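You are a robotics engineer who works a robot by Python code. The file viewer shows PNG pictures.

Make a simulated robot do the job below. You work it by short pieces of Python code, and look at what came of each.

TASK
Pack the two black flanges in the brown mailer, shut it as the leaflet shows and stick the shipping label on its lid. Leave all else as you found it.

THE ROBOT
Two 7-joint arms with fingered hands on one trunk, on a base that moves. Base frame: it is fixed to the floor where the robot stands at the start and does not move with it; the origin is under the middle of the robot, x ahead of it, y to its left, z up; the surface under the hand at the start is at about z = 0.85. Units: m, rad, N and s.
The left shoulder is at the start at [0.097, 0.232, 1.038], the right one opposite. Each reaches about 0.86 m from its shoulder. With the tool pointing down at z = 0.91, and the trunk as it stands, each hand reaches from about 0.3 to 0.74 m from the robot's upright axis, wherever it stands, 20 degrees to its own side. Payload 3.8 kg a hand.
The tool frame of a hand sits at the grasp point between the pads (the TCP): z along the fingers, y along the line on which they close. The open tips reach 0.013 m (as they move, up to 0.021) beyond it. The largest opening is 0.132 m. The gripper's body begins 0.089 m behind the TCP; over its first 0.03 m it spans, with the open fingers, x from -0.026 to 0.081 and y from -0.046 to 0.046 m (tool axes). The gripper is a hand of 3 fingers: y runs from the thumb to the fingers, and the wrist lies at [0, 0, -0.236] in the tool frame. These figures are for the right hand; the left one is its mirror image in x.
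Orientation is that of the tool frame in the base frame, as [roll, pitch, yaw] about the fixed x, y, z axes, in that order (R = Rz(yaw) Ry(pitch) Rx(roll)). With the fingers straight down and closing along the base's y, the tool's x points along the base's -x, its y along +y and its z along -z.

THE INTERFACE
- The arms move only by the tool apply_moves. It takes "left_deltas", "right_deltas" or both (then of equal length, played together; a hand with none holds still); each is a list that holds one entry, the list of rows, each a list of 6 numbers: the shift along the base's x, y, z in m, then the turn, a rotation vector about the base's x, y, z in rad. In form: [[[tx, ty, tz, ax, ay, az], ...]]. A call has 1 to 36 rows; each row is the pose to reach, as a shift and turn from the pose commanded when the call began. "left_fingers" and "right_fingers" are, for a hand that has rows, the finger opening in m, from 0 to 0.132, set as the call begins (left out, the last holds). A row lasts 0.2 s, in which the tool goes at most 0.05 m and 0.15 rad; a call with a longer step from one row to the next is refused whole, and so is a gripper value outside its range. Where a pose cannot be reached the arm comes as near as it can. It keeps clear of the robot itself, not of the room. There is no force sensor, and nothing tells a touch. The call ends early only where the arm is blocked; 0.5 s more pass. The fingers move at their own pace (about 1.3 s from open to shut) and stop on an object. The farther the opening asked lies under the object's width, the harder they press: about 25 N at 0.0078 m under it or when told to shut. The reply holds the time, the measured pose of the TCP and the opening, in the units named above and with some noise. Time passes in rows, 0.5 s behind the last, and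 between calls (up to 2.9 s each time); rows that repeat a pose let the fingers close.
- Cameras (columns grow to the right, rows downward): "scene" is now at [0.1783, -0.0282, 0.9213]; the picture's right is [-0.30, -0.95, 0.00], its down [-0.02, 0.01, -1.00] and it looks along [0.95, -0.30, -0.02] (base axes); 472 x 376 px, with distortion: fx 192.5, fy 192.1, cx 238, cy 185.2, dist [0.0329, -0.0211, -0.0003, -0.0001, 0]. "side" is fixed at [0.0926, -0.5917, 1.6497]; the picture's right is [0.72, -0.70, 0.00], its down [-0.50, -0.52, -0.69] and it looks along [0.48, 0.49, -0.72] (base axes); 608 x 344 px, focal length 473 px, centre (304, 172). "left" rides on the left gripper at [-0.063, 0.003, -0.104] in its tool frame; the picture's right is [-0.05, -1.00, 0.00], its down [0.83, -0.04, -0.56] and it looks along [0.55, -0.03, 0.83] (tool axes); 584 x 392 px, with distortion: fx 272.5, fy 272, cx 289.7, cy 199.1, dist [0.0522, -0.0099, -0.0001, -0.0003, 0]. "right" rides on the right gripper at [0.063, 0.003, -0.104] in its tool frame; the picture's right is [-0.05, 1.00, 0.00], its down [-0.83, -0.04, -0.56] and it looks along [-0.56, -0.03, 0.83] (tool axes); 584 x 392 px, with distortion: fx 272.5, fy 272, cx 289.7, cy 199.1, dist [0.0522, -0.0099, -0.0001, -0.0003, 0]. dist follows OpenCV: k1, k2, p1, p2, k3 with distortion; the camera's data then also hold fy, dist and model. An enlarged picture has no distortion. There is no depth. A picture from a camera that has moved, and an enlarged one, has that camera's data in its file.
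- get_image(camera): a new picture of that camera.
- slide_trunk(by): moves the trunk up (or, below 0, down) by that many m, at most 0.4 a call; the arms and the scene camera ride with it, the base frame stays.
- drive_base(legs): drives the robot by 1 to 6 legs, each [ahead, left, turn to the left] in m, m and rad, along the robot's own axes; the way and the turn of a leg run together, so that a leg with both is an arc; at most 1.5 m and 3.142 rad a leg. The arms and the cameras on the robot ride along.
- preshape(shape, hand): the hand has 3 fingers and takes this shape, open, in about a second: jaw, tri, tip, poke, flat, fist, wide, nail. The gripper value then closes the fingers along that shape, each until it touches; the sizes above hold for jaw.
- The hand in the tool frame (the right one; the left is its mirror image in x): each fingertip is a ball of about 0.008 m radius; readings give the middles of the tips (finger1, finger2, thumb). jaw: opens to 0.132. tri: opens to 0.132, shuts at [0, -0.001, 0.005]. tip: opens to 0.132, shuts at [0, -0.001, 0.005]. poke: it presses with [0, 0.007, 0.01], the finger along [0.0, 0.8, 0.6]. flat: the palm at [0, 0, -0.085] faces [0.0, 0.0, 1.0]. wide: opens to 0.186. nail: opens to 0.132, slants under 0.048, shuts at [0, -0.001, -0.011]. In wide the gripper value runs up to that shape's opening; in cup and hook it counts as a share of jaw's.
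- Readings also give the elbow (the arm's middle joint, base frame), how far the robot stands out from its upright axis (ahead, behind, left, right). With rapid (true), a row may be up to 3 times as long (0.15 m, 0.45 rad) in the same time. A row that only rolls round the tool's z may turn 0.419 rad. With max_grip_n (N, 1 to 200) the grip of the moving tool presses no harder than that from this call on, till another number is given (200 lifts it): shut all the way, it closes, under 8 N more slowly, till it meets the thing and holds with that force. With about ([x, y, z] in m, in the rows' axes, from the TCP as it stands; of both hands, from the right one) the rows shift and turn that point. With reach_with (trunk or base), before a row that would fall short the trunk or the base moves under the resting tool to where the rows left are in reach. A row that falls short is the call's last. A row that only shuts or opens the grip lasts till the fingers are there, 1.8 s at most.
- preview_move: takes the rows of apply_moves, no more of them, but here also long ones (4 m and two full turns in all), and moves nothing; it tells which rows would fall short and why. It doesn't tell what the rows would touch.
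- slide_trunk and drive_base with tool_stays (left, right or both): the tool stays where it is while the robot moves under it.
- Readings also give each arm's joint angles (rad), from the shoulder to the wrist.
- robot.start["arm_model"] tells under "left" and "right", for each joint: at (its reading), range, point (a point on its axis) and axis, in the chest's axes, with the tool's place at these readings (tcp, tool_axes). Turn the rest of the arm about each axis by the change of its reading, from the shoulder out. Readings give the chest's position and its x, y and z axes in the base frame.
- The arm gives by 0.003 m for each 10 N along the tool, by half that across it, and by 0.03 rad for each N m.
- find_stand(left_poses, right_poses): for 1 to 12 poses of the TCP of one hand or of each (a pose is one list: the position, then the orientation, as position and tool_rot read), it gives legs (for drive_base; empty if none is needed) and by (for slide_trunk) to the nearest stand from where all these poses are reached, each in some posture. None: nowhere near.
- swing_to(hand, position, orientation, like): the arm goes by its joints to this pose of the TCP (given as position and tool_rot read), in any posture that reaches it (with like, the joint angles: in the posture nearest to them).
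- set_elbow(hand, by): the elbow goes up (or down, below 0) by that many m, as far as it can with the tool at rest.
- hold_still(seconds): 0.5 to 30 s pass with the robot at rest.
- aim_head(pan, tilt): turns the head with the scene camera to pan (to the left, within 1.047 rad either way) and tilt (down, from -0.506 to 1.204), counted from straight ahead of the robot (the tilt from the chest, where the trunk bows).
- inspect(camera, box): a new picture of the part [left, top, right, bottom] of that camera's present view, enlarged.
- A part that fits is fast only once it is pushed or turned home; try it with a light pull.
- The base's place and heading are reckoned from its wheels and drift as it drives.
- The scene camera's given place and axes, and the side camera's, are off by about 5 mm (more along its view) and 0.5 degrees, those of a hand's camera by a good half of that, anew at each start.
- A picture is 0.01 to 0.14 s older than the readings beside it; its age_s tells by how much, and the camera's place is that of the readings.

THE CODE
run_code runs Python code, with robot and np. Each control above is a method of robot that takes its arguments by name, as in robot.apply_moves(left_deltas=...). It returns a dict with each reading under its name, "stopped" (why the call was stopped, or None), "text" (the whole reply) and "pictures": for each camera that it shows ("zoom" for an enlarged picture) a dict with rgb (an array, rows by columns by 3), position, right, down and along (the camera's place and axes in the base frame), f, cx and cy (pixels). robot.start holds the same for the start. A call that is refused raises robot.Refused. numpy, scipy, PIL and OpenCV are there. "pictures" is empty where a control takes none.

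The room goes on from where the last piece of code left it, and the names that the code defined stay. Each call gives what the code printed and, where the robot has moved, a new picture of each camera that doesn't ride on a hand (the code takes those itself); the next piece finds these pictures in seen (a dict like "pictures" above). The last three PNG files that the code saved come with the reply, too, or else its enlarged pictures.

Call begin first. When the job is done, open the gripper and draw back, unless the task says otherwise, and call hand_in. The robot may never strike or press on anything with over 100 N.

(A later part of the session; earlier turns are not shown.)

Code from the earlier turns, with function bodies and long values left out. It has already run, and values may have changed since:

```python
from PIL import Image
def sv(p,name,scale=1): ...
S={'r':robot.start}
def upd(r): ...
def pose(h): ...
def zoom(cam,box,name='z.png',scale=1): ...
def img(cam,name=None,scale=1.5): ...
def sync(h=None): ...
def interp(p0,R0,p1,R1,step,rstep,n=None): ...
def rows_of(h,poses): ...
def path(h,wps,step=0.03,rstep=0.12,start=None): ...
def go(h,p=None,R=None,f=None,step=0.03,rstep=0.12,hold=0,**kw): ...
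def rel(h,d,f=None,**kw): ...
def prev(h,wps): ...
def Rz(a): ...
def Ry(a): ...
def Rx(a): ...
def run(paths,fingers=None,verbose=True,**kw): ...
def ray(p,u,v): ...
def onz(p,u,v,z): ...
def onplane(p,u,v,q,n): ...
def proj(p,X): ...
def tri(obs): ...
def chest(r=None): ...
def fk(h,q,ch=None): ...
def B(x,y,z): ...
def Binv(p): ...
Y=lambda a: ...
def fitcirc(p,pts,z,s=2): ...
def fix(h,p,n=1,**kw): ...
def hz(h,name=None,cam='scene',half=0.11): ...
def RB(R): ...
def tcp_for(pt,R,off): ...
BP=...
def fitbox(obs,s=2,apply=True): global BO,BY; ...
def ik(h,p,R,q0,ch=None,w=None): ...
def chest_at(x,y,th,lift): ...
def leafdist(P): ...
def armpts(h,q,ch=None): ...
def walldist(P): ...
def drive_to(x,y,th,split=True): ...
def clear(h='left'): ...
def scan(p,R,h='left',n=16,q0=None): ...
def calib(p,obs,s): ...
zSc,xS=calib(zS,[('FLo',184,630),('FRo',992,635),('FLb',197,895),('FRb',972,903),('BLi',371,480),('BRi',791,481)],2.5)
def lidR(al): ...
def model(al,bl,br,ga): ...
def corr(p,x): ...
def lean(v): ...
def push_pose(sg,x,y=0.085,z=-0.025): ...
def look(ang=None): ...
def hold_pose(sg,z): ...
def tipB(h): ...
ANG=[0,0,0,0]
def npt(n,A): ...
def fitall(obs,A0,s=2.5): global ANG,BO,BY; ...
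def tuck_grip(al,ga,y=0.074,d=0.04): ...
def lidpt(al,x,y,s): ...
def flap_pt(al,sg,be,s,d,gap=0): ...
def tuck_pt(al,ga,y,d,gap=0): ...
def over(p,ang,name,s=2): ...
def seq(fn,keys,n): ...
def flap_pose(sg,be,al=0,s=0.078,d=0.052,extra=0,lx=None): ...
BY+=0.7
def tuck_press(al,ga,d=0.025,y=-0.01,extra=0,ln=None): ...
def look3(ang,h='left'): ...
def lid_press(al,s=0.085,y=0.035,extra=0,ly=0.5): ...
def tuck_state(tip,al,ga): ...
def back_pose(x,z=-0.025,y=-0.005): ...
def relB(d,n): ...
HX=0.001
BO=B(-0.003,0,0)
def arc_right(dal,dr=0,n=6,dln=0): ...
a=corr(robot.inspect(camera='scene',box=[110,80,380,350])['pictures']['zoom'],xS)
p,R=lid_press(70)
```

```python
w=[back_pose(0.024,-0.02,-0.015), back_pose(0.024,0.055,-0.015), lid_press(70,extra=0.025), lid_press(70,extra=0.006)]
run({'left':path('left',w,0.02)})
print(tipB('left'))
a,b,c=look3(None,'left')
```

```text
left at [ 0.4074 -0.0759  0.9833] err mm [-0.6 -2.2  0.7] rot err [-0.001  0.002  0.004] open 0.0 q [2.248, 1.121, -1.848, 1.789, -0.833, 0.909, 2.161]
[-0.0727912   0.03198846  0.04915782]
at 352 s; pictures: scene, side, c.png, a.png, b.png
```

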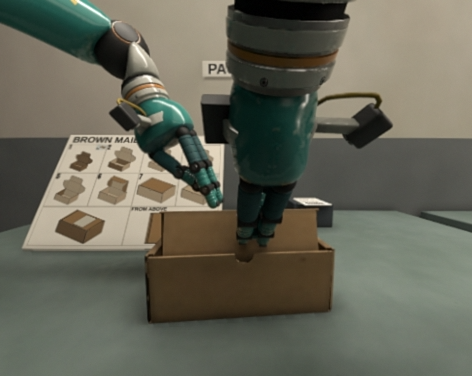

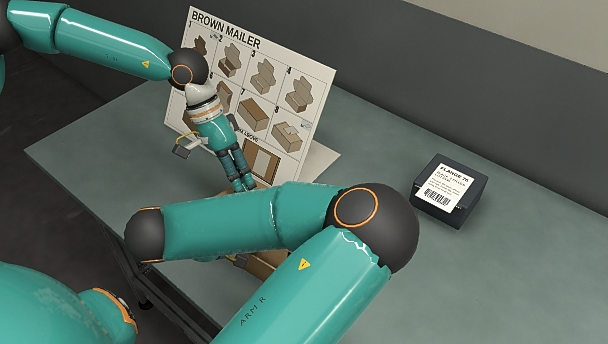

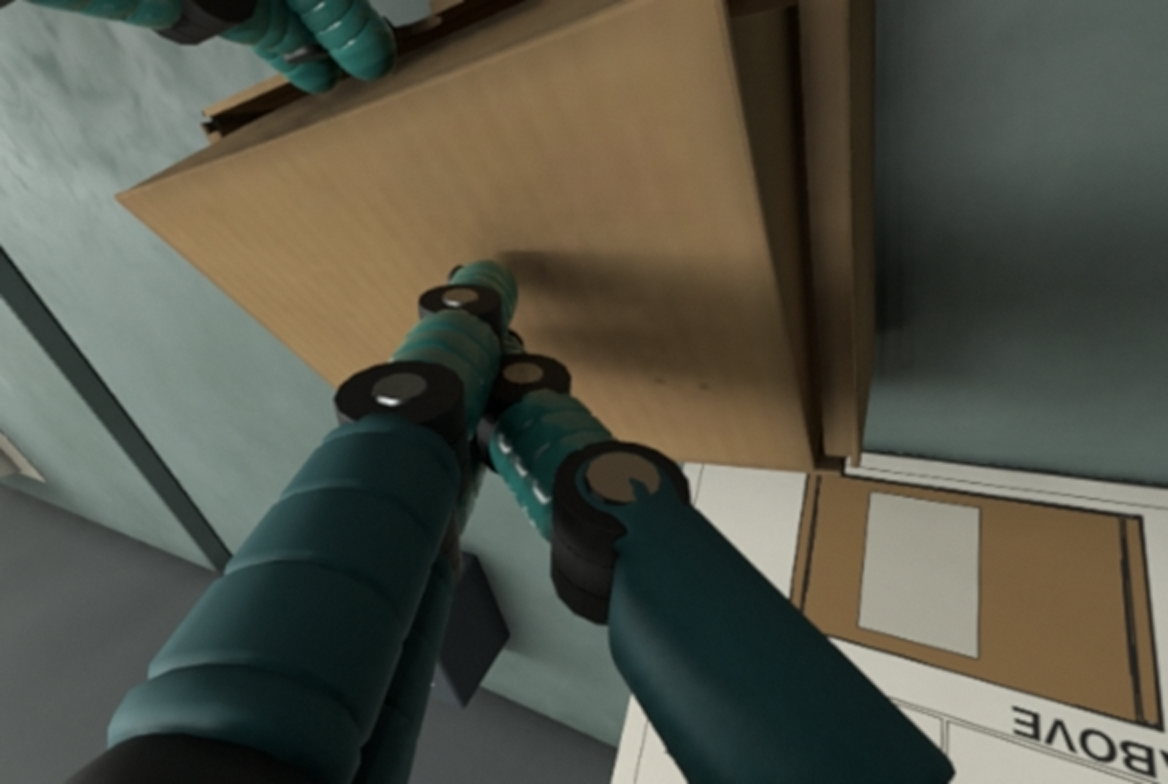

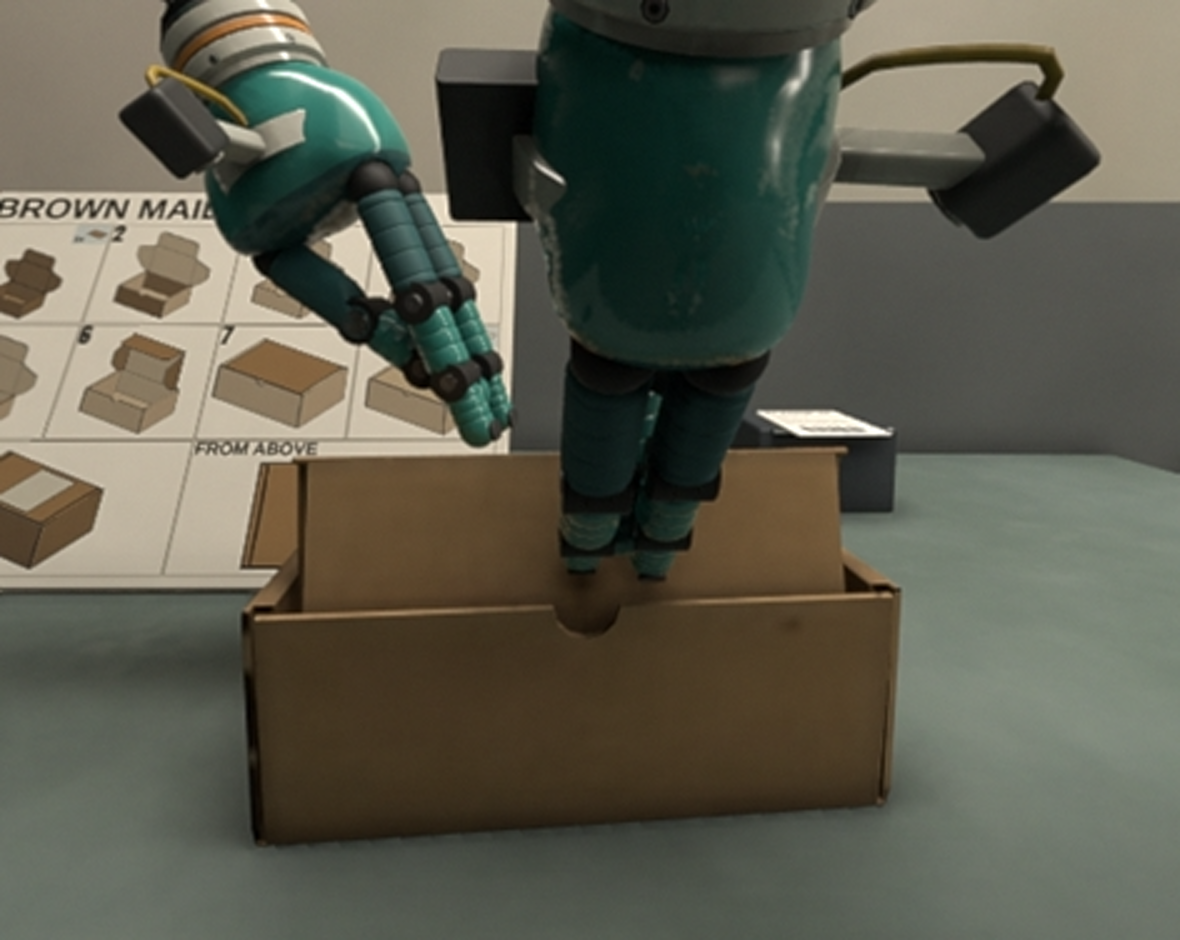

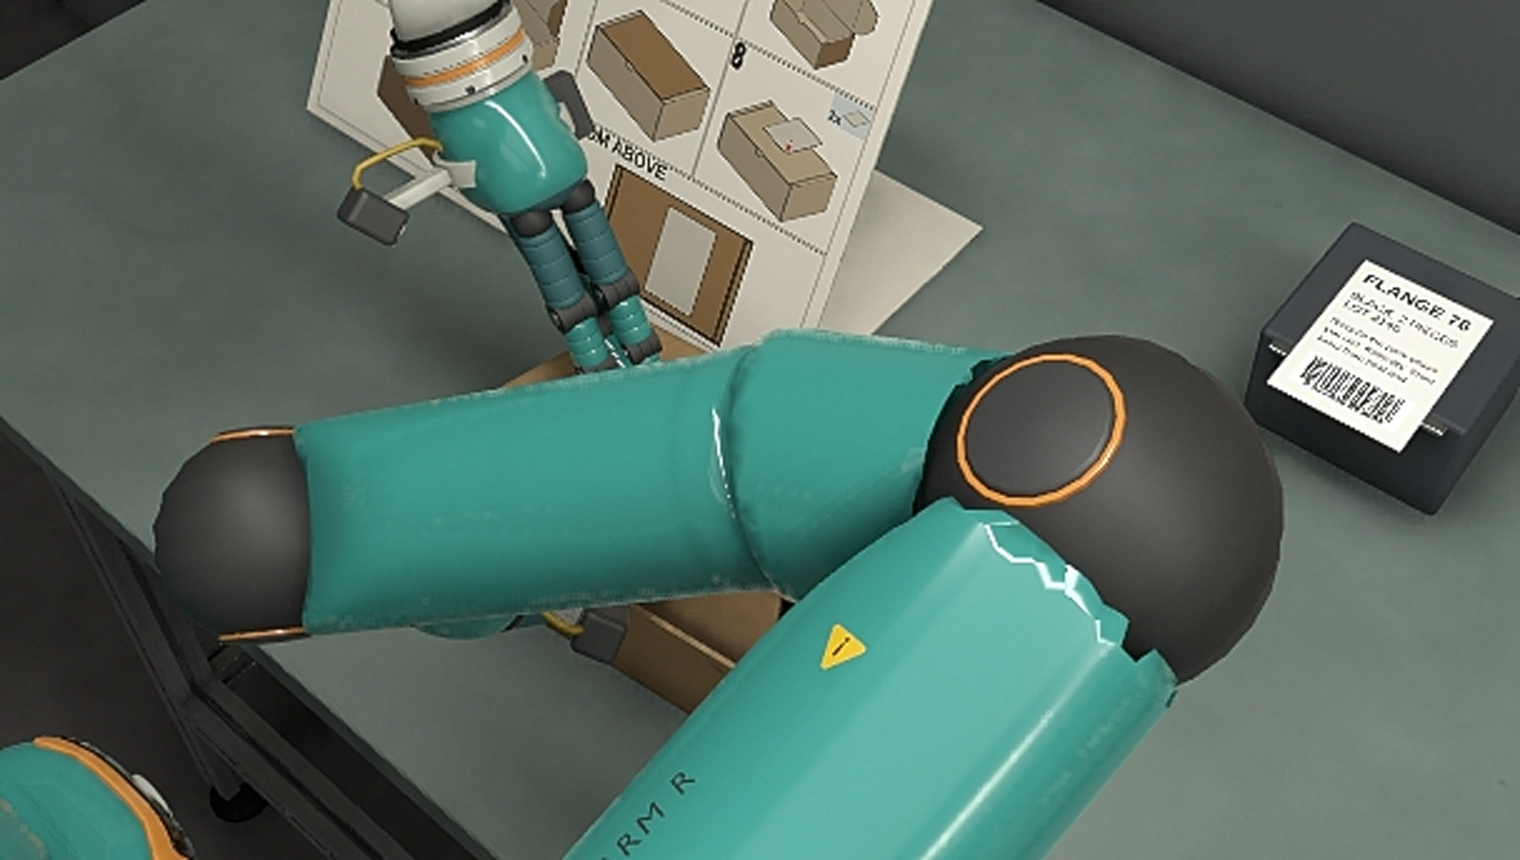

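```python
run(relB({'right':[-0.025,-0.02,0.003]},3))
w=[lid_press(70,s=0.10,y=0.02,extra=0.004), lid_press(76,s=0.10,y=0.015), lid_press(82,s=0.10,y=0.015)]
run({'left':path('left',w,0.006)})
print(tipB('left'))
a,b,c=look3(None,'left')
```

```text
right at [ 0.331  -0.1862  0.9762] err mm [-1.8 -1.6 -0.1] rot err [-0.001  0.005  0.005] open 0.0 q [2.25, 0.766, -1.63, 2.503, -2.089, 1.569, 2.232]
left at [ 0.3879 -0.0997  0.9627] err mm [-0.2 -1.   1.3] rot err [-0.001 -0.001  0.002] open 0.0 q [2.278, 1.086, -1.922, 1.925, -0.953, 0.738, 2.306]
[-0.09660415  0.01300644  0.02810945]
at 355 s; pictures: scene, side, c.png, a.png, b.png
```

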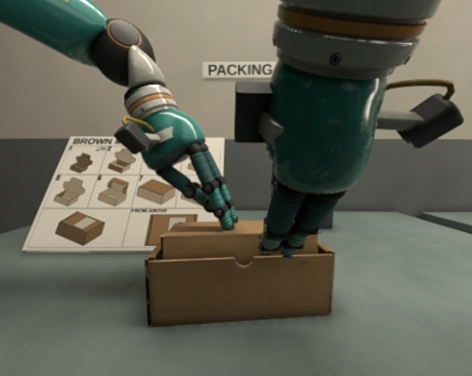

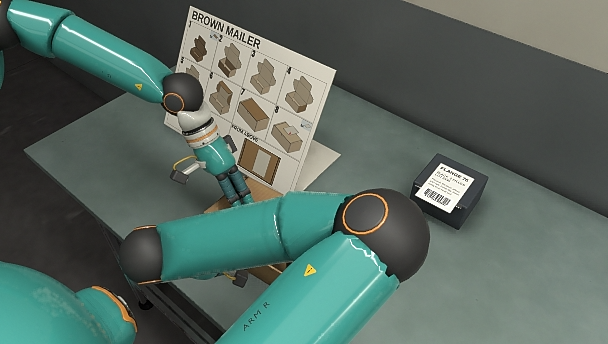

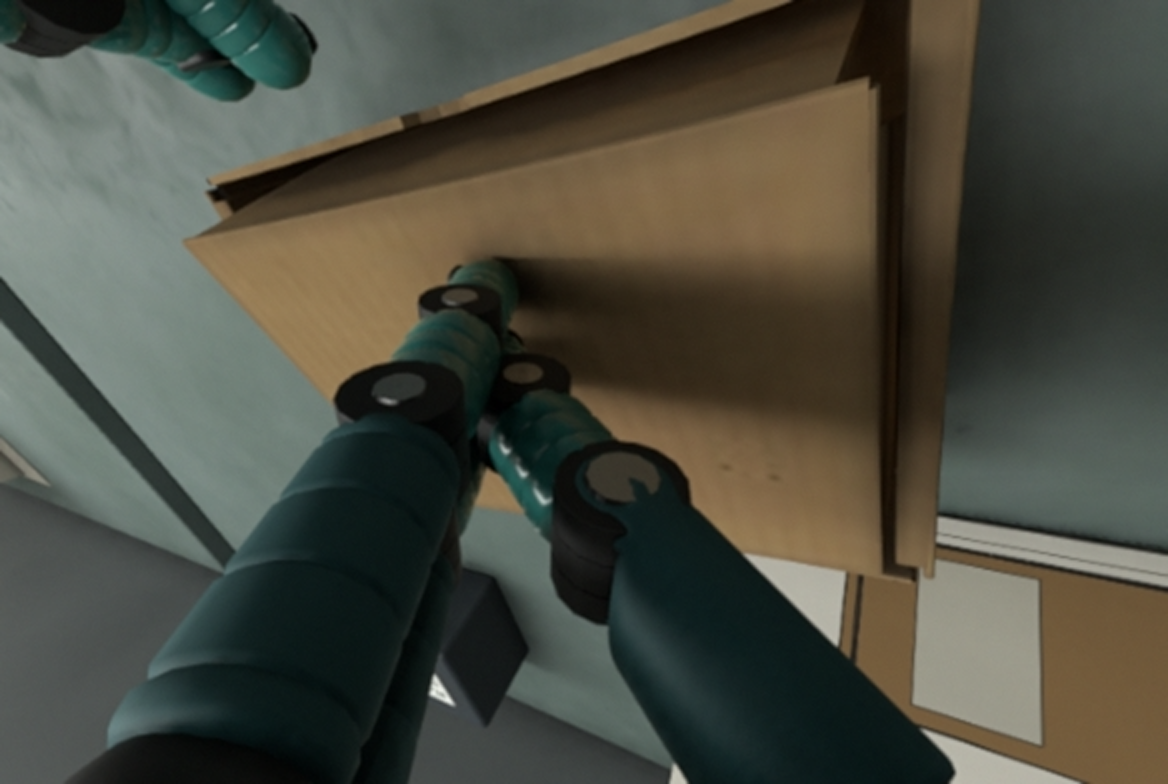

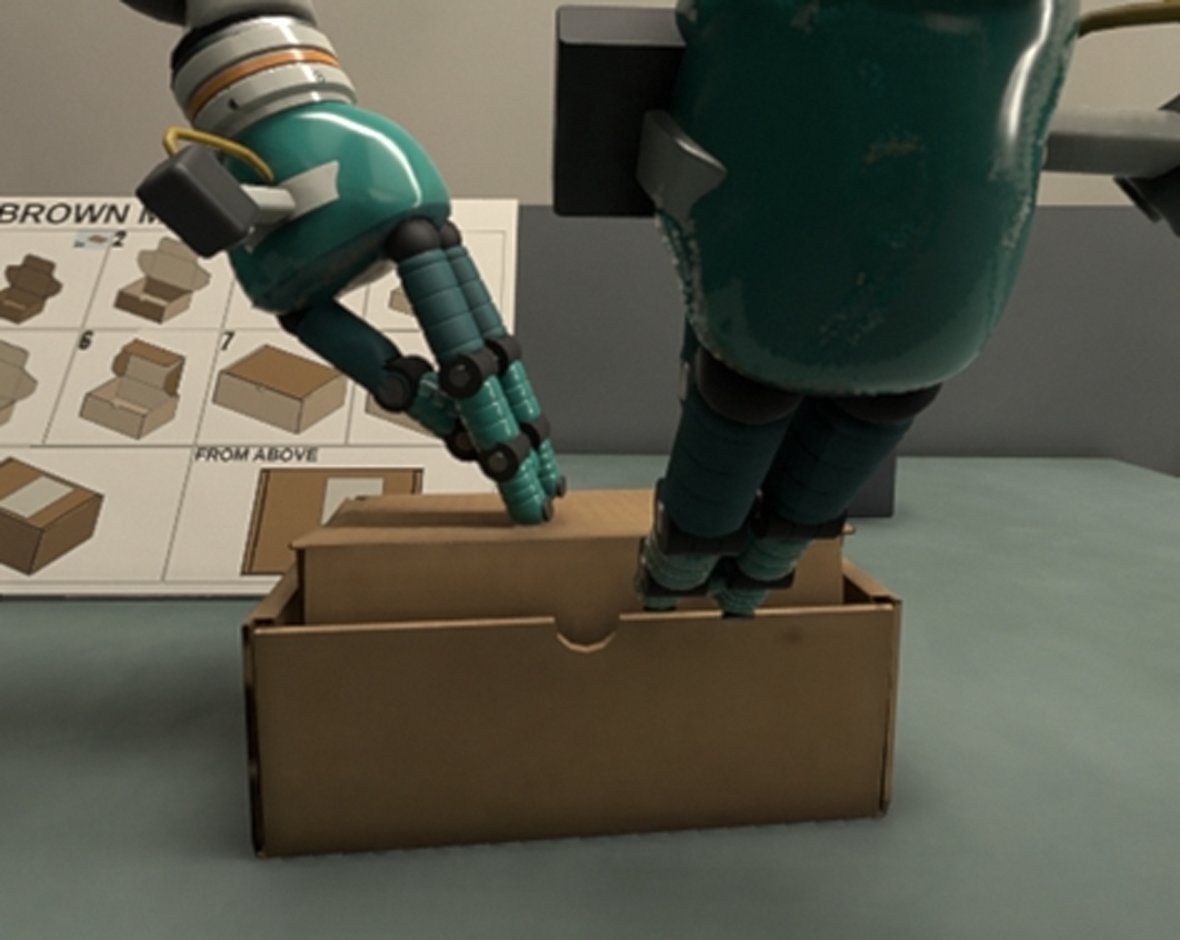

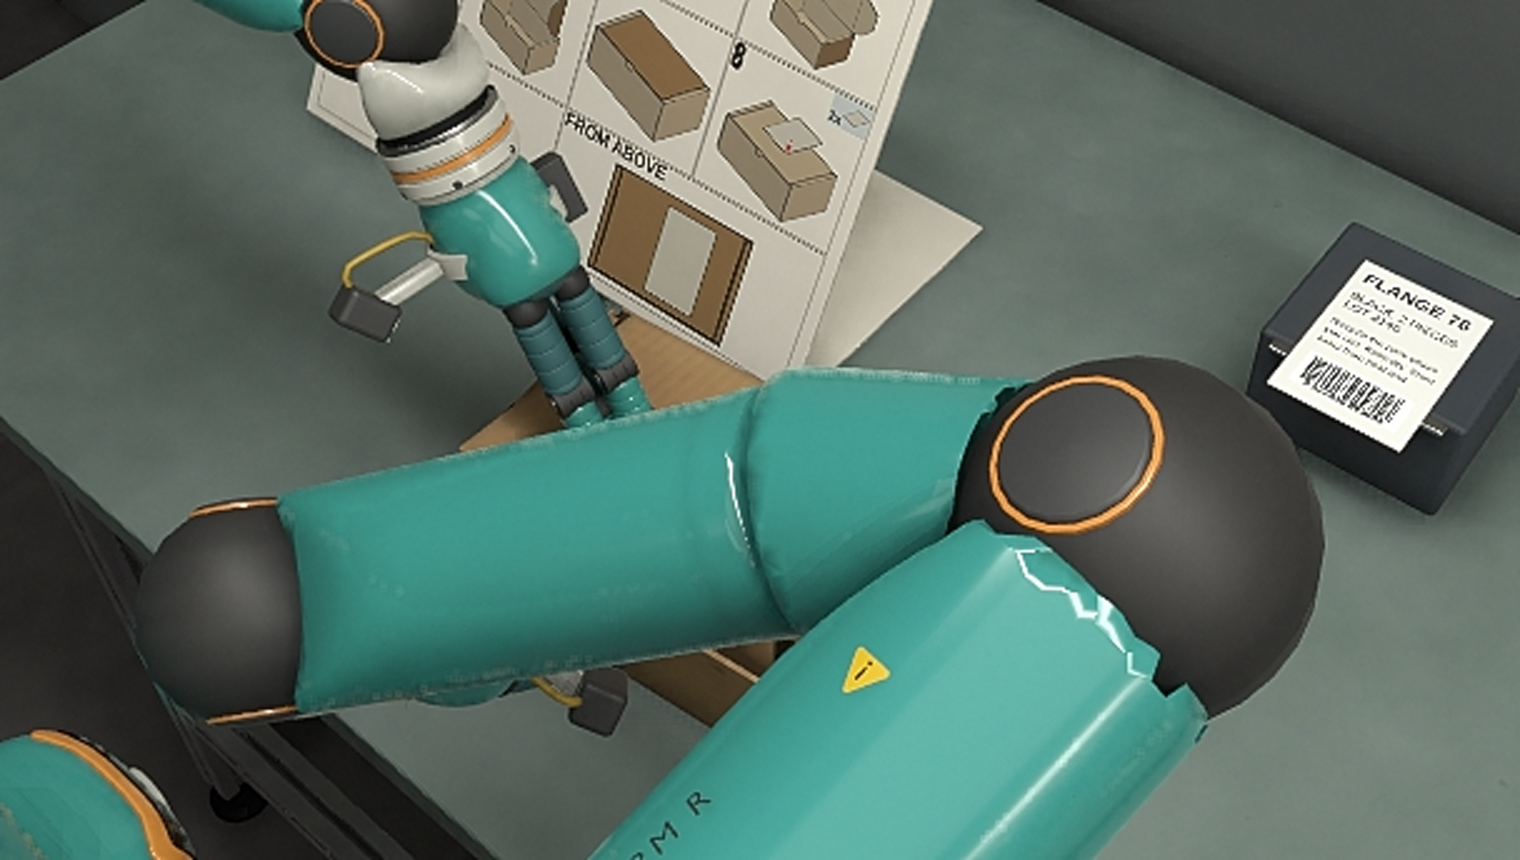

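```python
w=[lid_press(86,s=0.102,y=0.015), lid_press(90,s=0.104,y=0.015)]
run({'left':path('left',w,0.004)})
print(tipB('left'))
a,b,c=look3(None,'left')
```

```text
left at [ 0.3793 -0.1011  0.9466] err mm [-1.8 -0.9 -0.2] rot err [-0.005  0.001  0.003] open 0.0 q [2.292, 1.079, -1.972, 1.986, -1.042, 0.651, 2.382]
[-0.10490252  0.01345186  0.01182329]
at 357 s; pictures: scene, side, c.png, a.png, b.png
```

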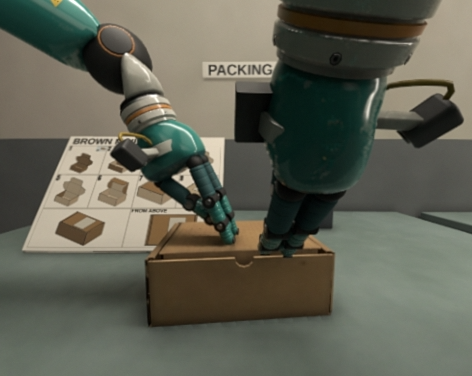

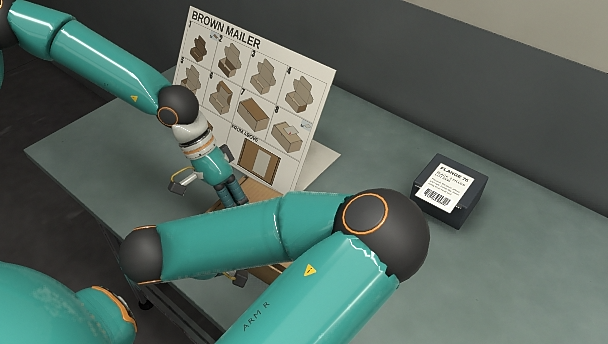

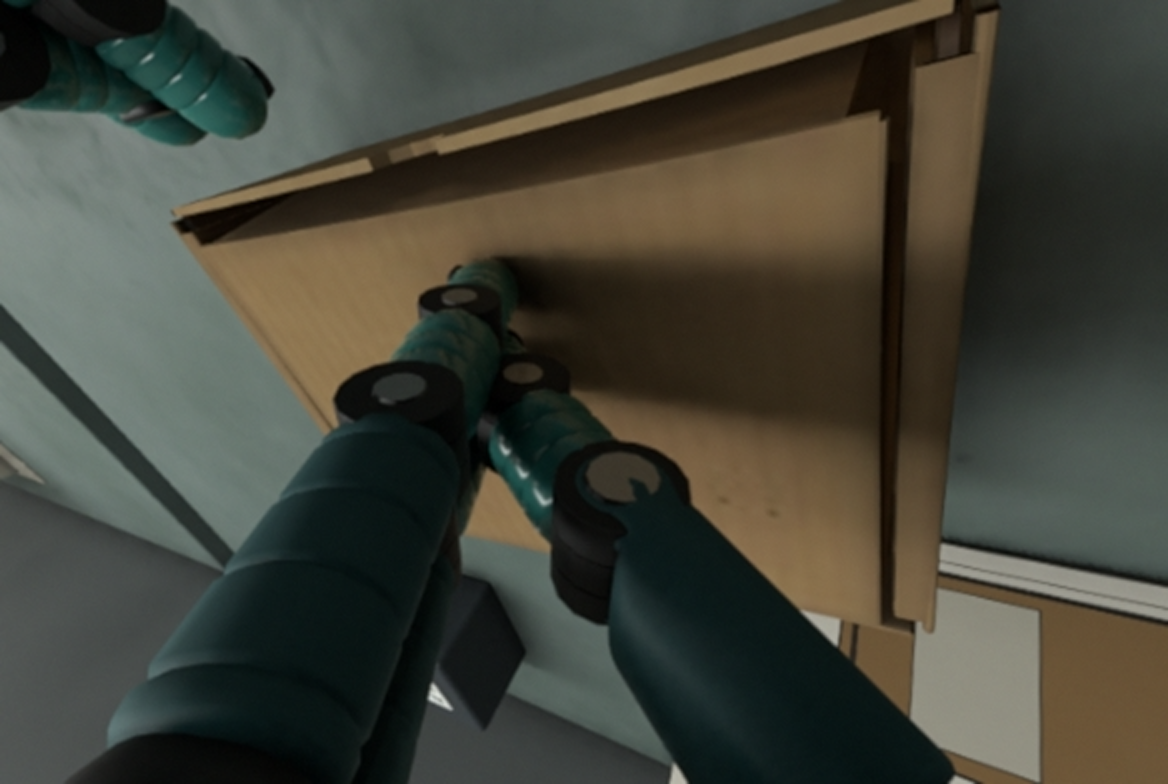

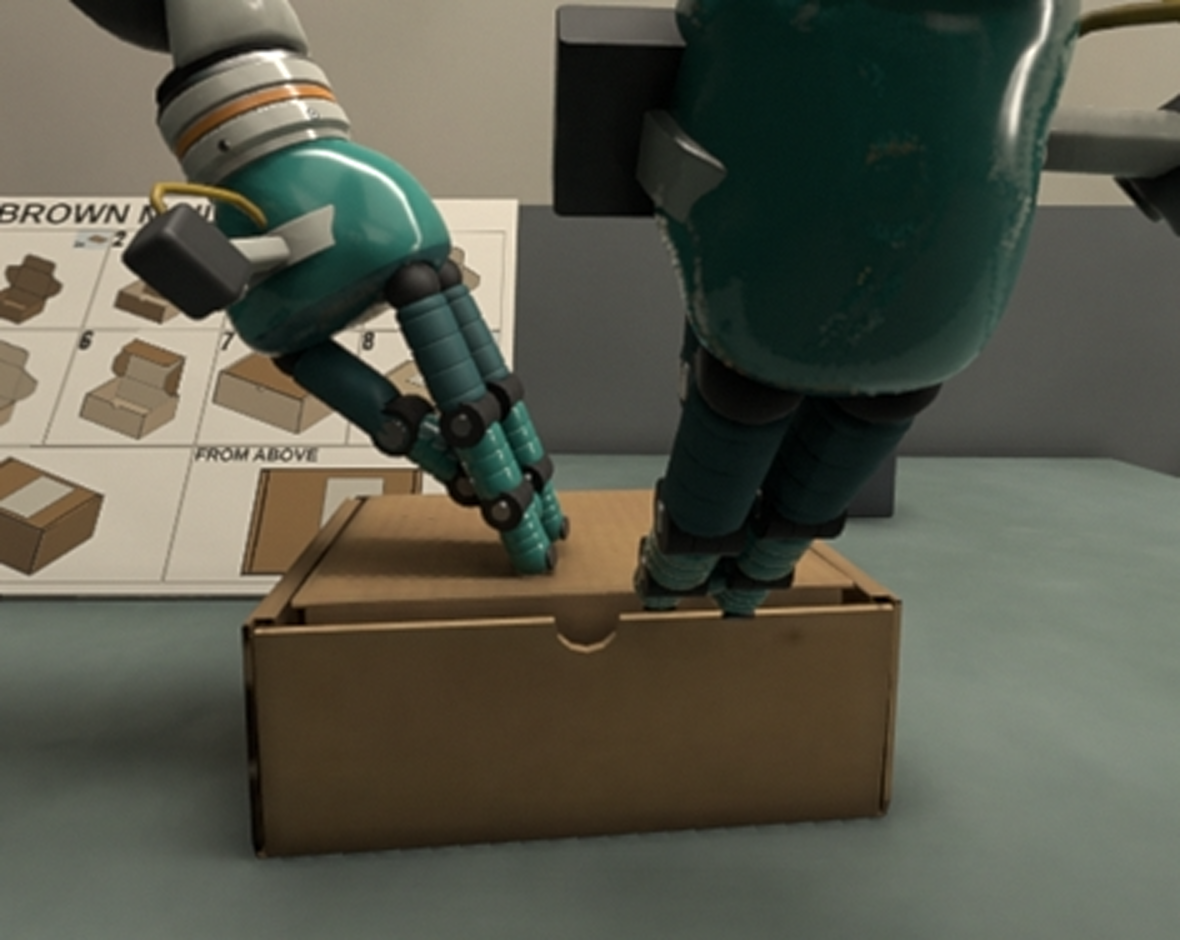

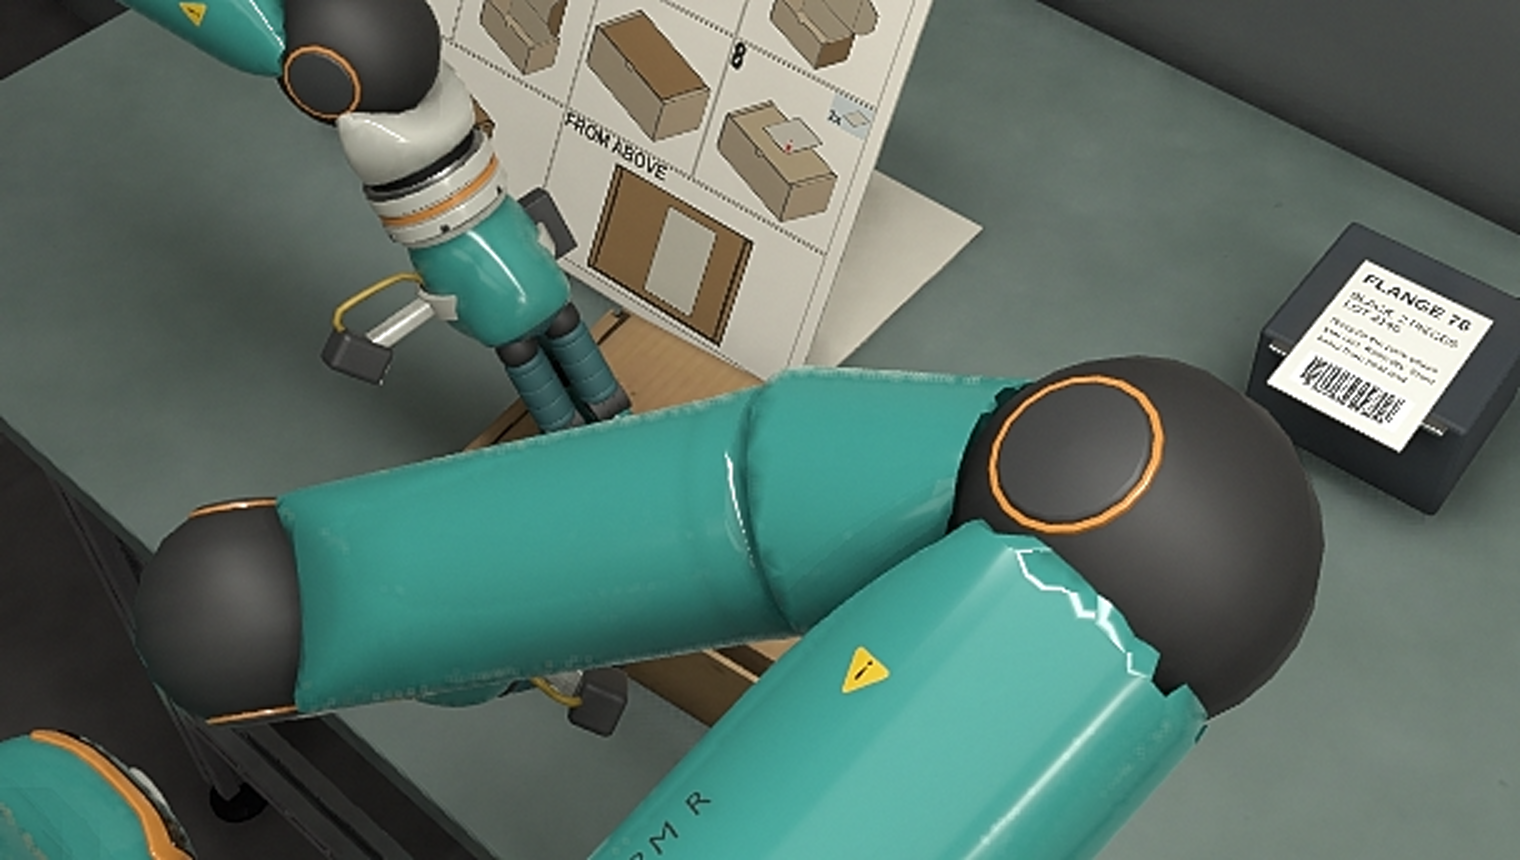

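```python
run(relB({'left':[0,0,-0.003]},2))
print(tipB('left'))
z1=zoom('left',[380,0,584,140],'a.png',2)
z2=zoom('scene',[135,205,345,335],'b.png',2)
z3=img('right','c.png',2)
```

```text
left at [ 0.3797 -0.1022  0.9438] err mm [-1.4 -2.   0. ] rot err [-0.005  0.001  0.003] open 0.0 q [2.285, 1.077, -1.974, 1.984, -1.045, 0.646, 2.382]
[-0.10475655  0.01229053  0.00902329]
at 358 s; pictures: scene, side, a.png, b.png, c.png
```

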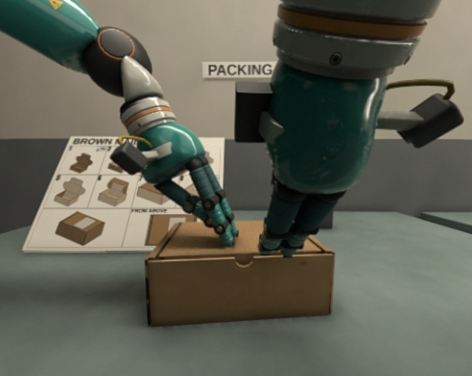

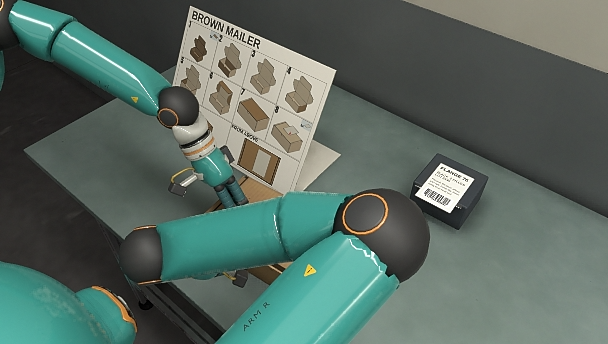

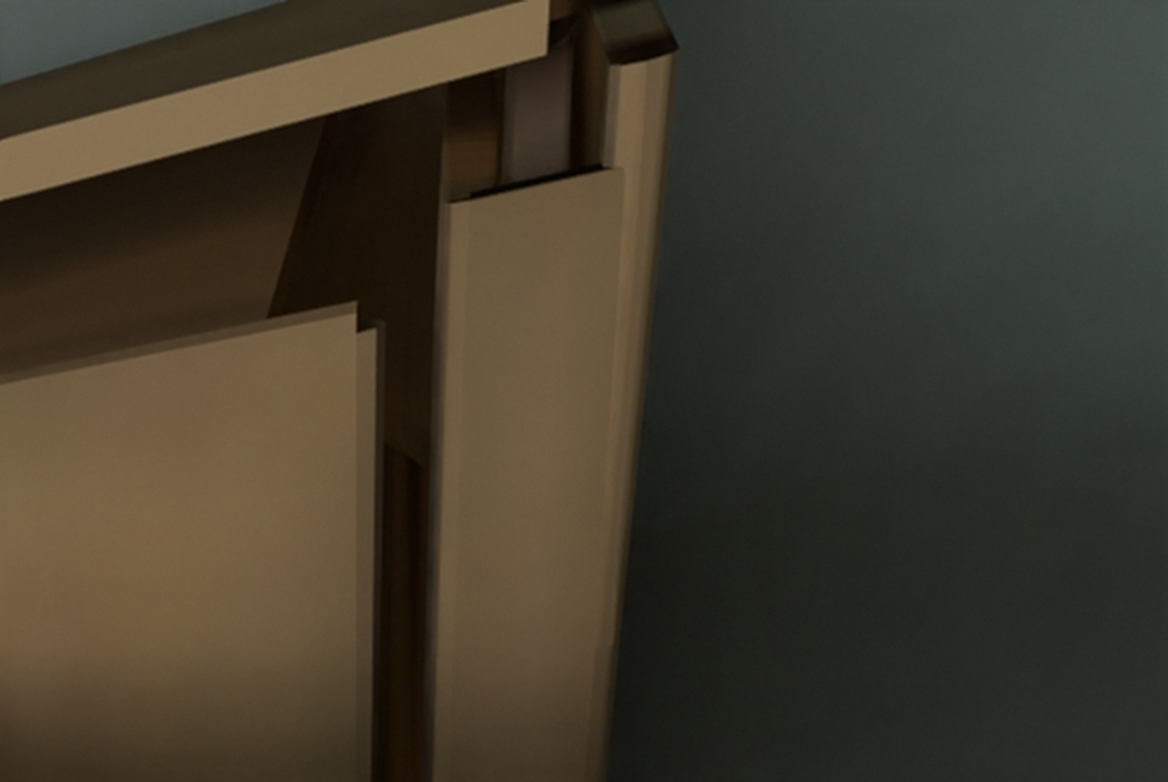

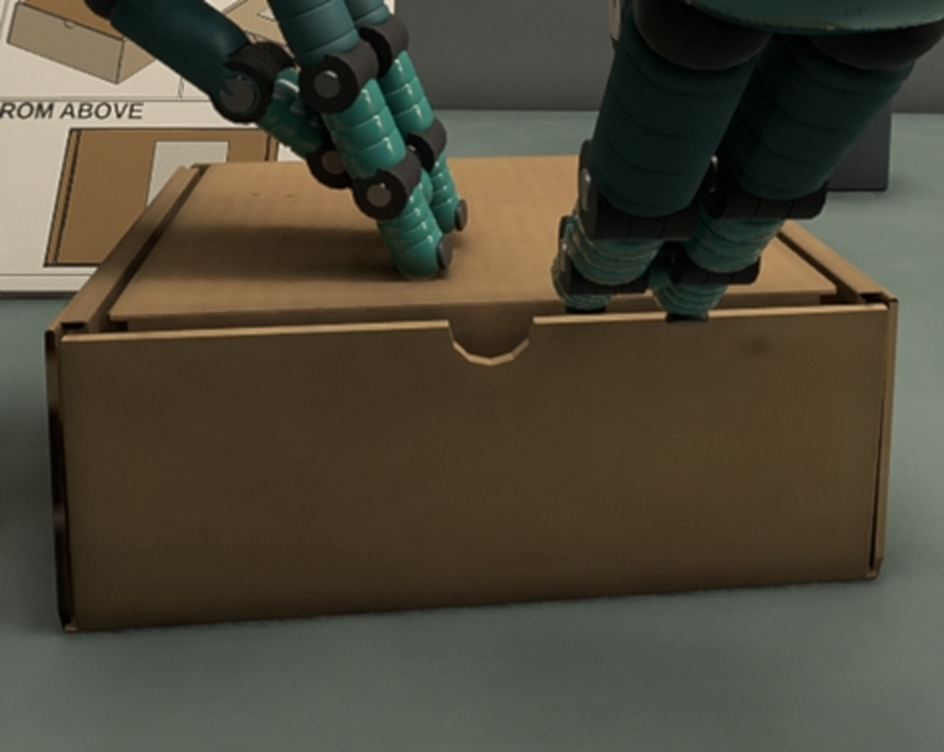

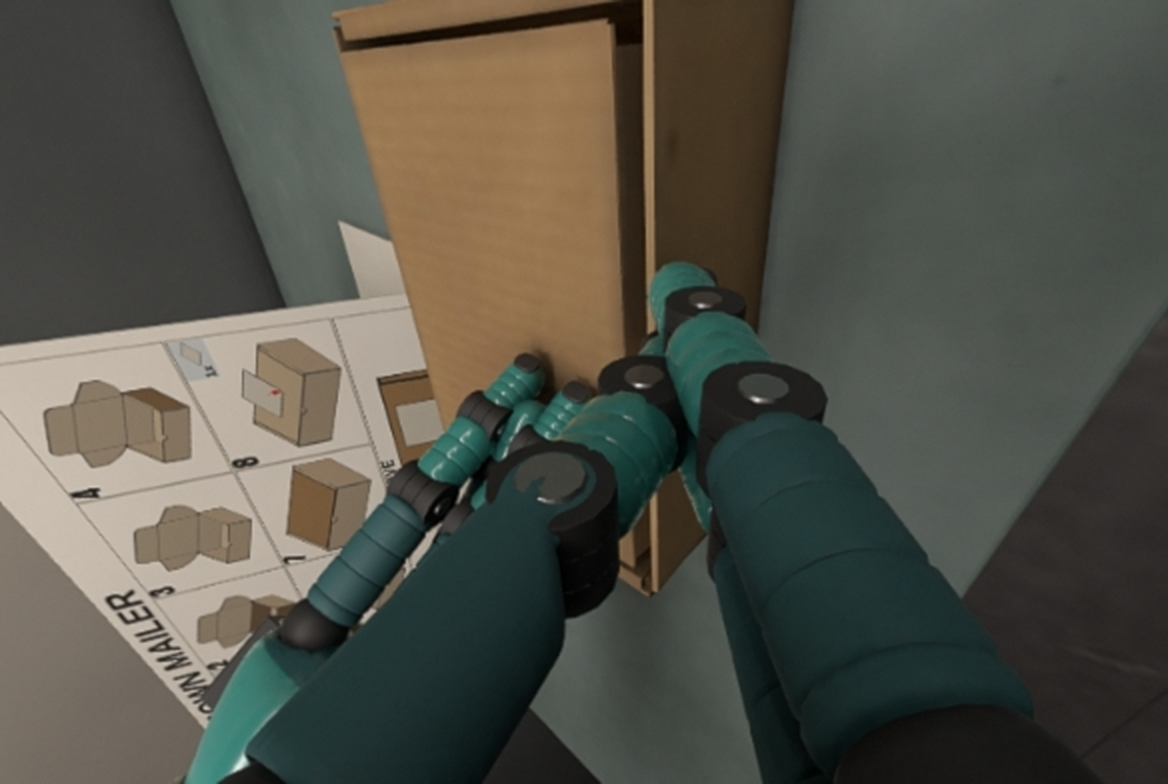

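```python
run(relB({'left':[0,0,-0.0015]},2))
print(tipB('left'))
z2=zoom('scene',[135,205,345,335],'a.png',2)
run(relB({'left':[0,0,0.025]},5))
z2=zoom('scene',[135,205,345,335],'b.png',2)
z3=img('left','c.png',2)
```

```text
left at [ 0.3796 -0.1004  0.9432] err mm [-1.5 -0.2  0.9] rot err [-0.005  0.001  0.001] open 0.0 q [2.283, 1.075, -1.976, 1.986, -1.049, 0.644, 2.382]
[-0.1045106   0.01408464  0.00842329]
left at [ 0.3799 -0.1021  0.9673] err mm [-1.2 -1.9  0. ] rot err [-0.003  0.001  0.001] open 0.0 q [2.318, 1.098, -1.944, 1.981, -1.007, 0.702, 2.374]
at 360 s; pictures: scene, side, a.png, b.png, c.png
```

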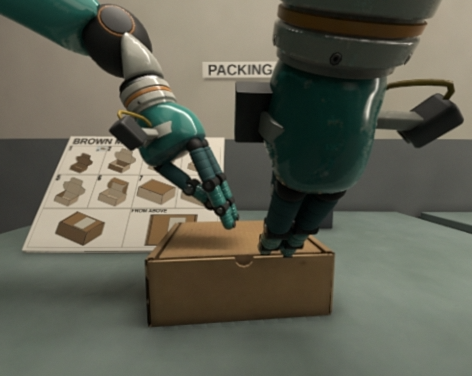

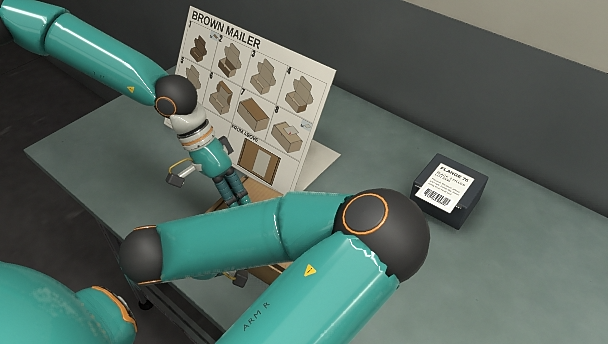

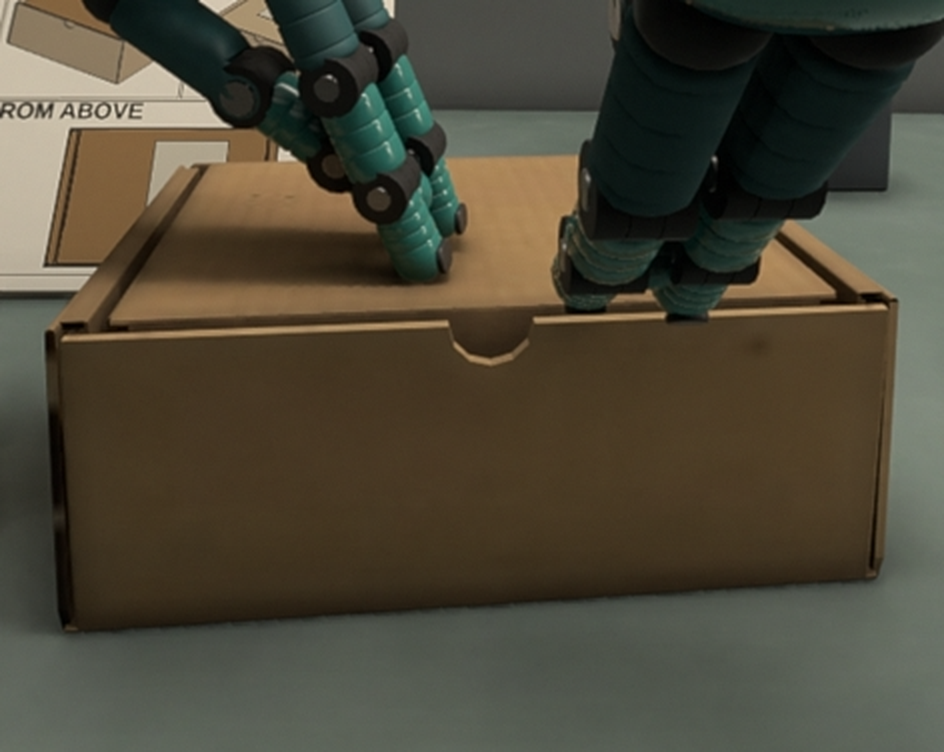

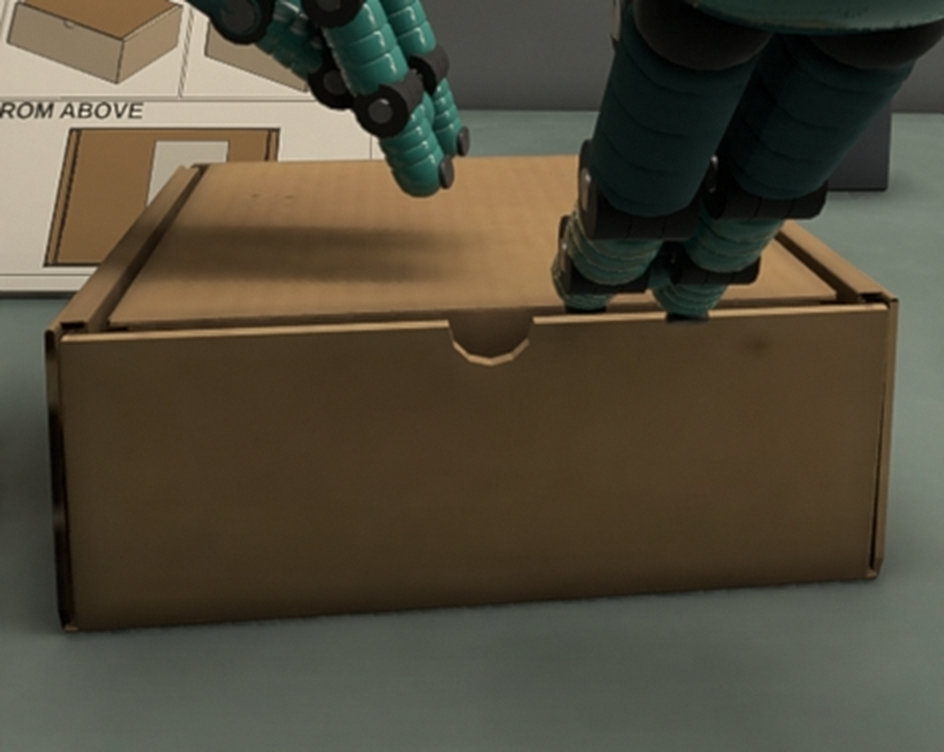

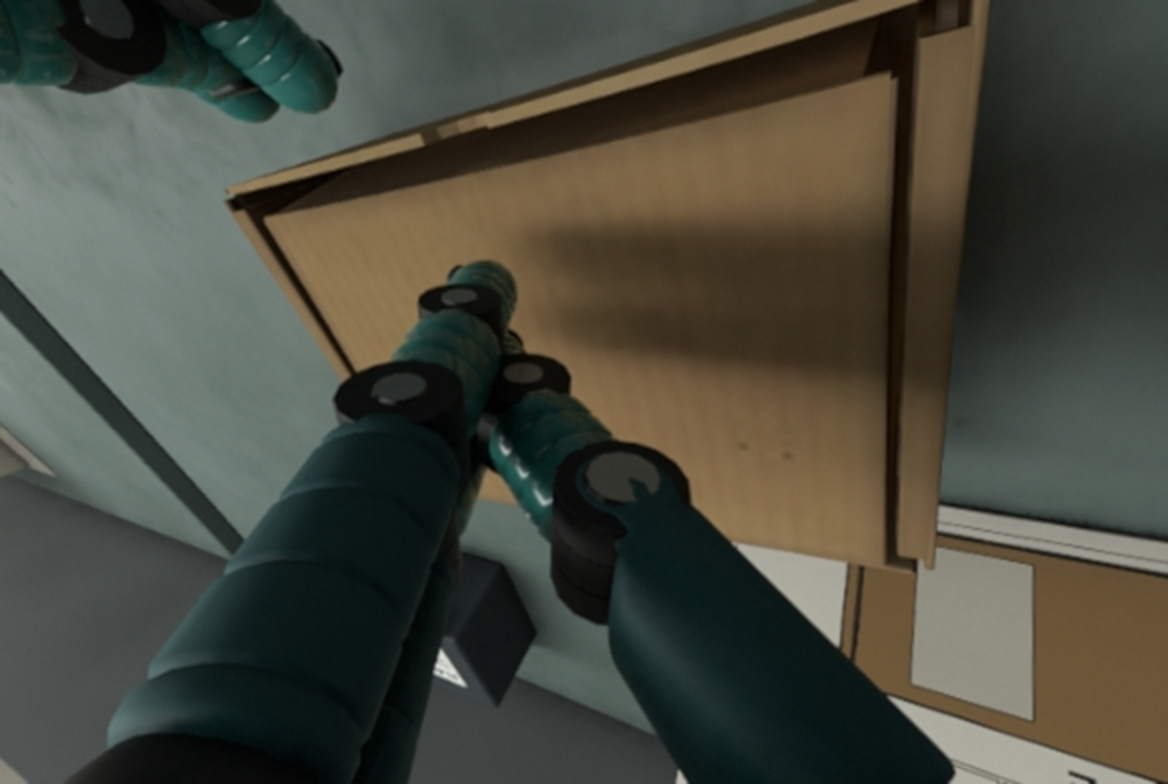

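```python
zA=zoom('left',[400,0,520,80],'a.png',2)
zB=zoom('left',[400,240,520,320],'b.png',2)
zC=zoom('left',[100,70,190,130],'c.png',2)
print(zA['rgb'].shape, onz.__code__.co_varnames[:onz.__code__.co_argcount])
```

```text
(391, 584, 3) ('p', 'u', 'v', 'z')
at 360 s; pictures: a.png, b.png, c.png
```

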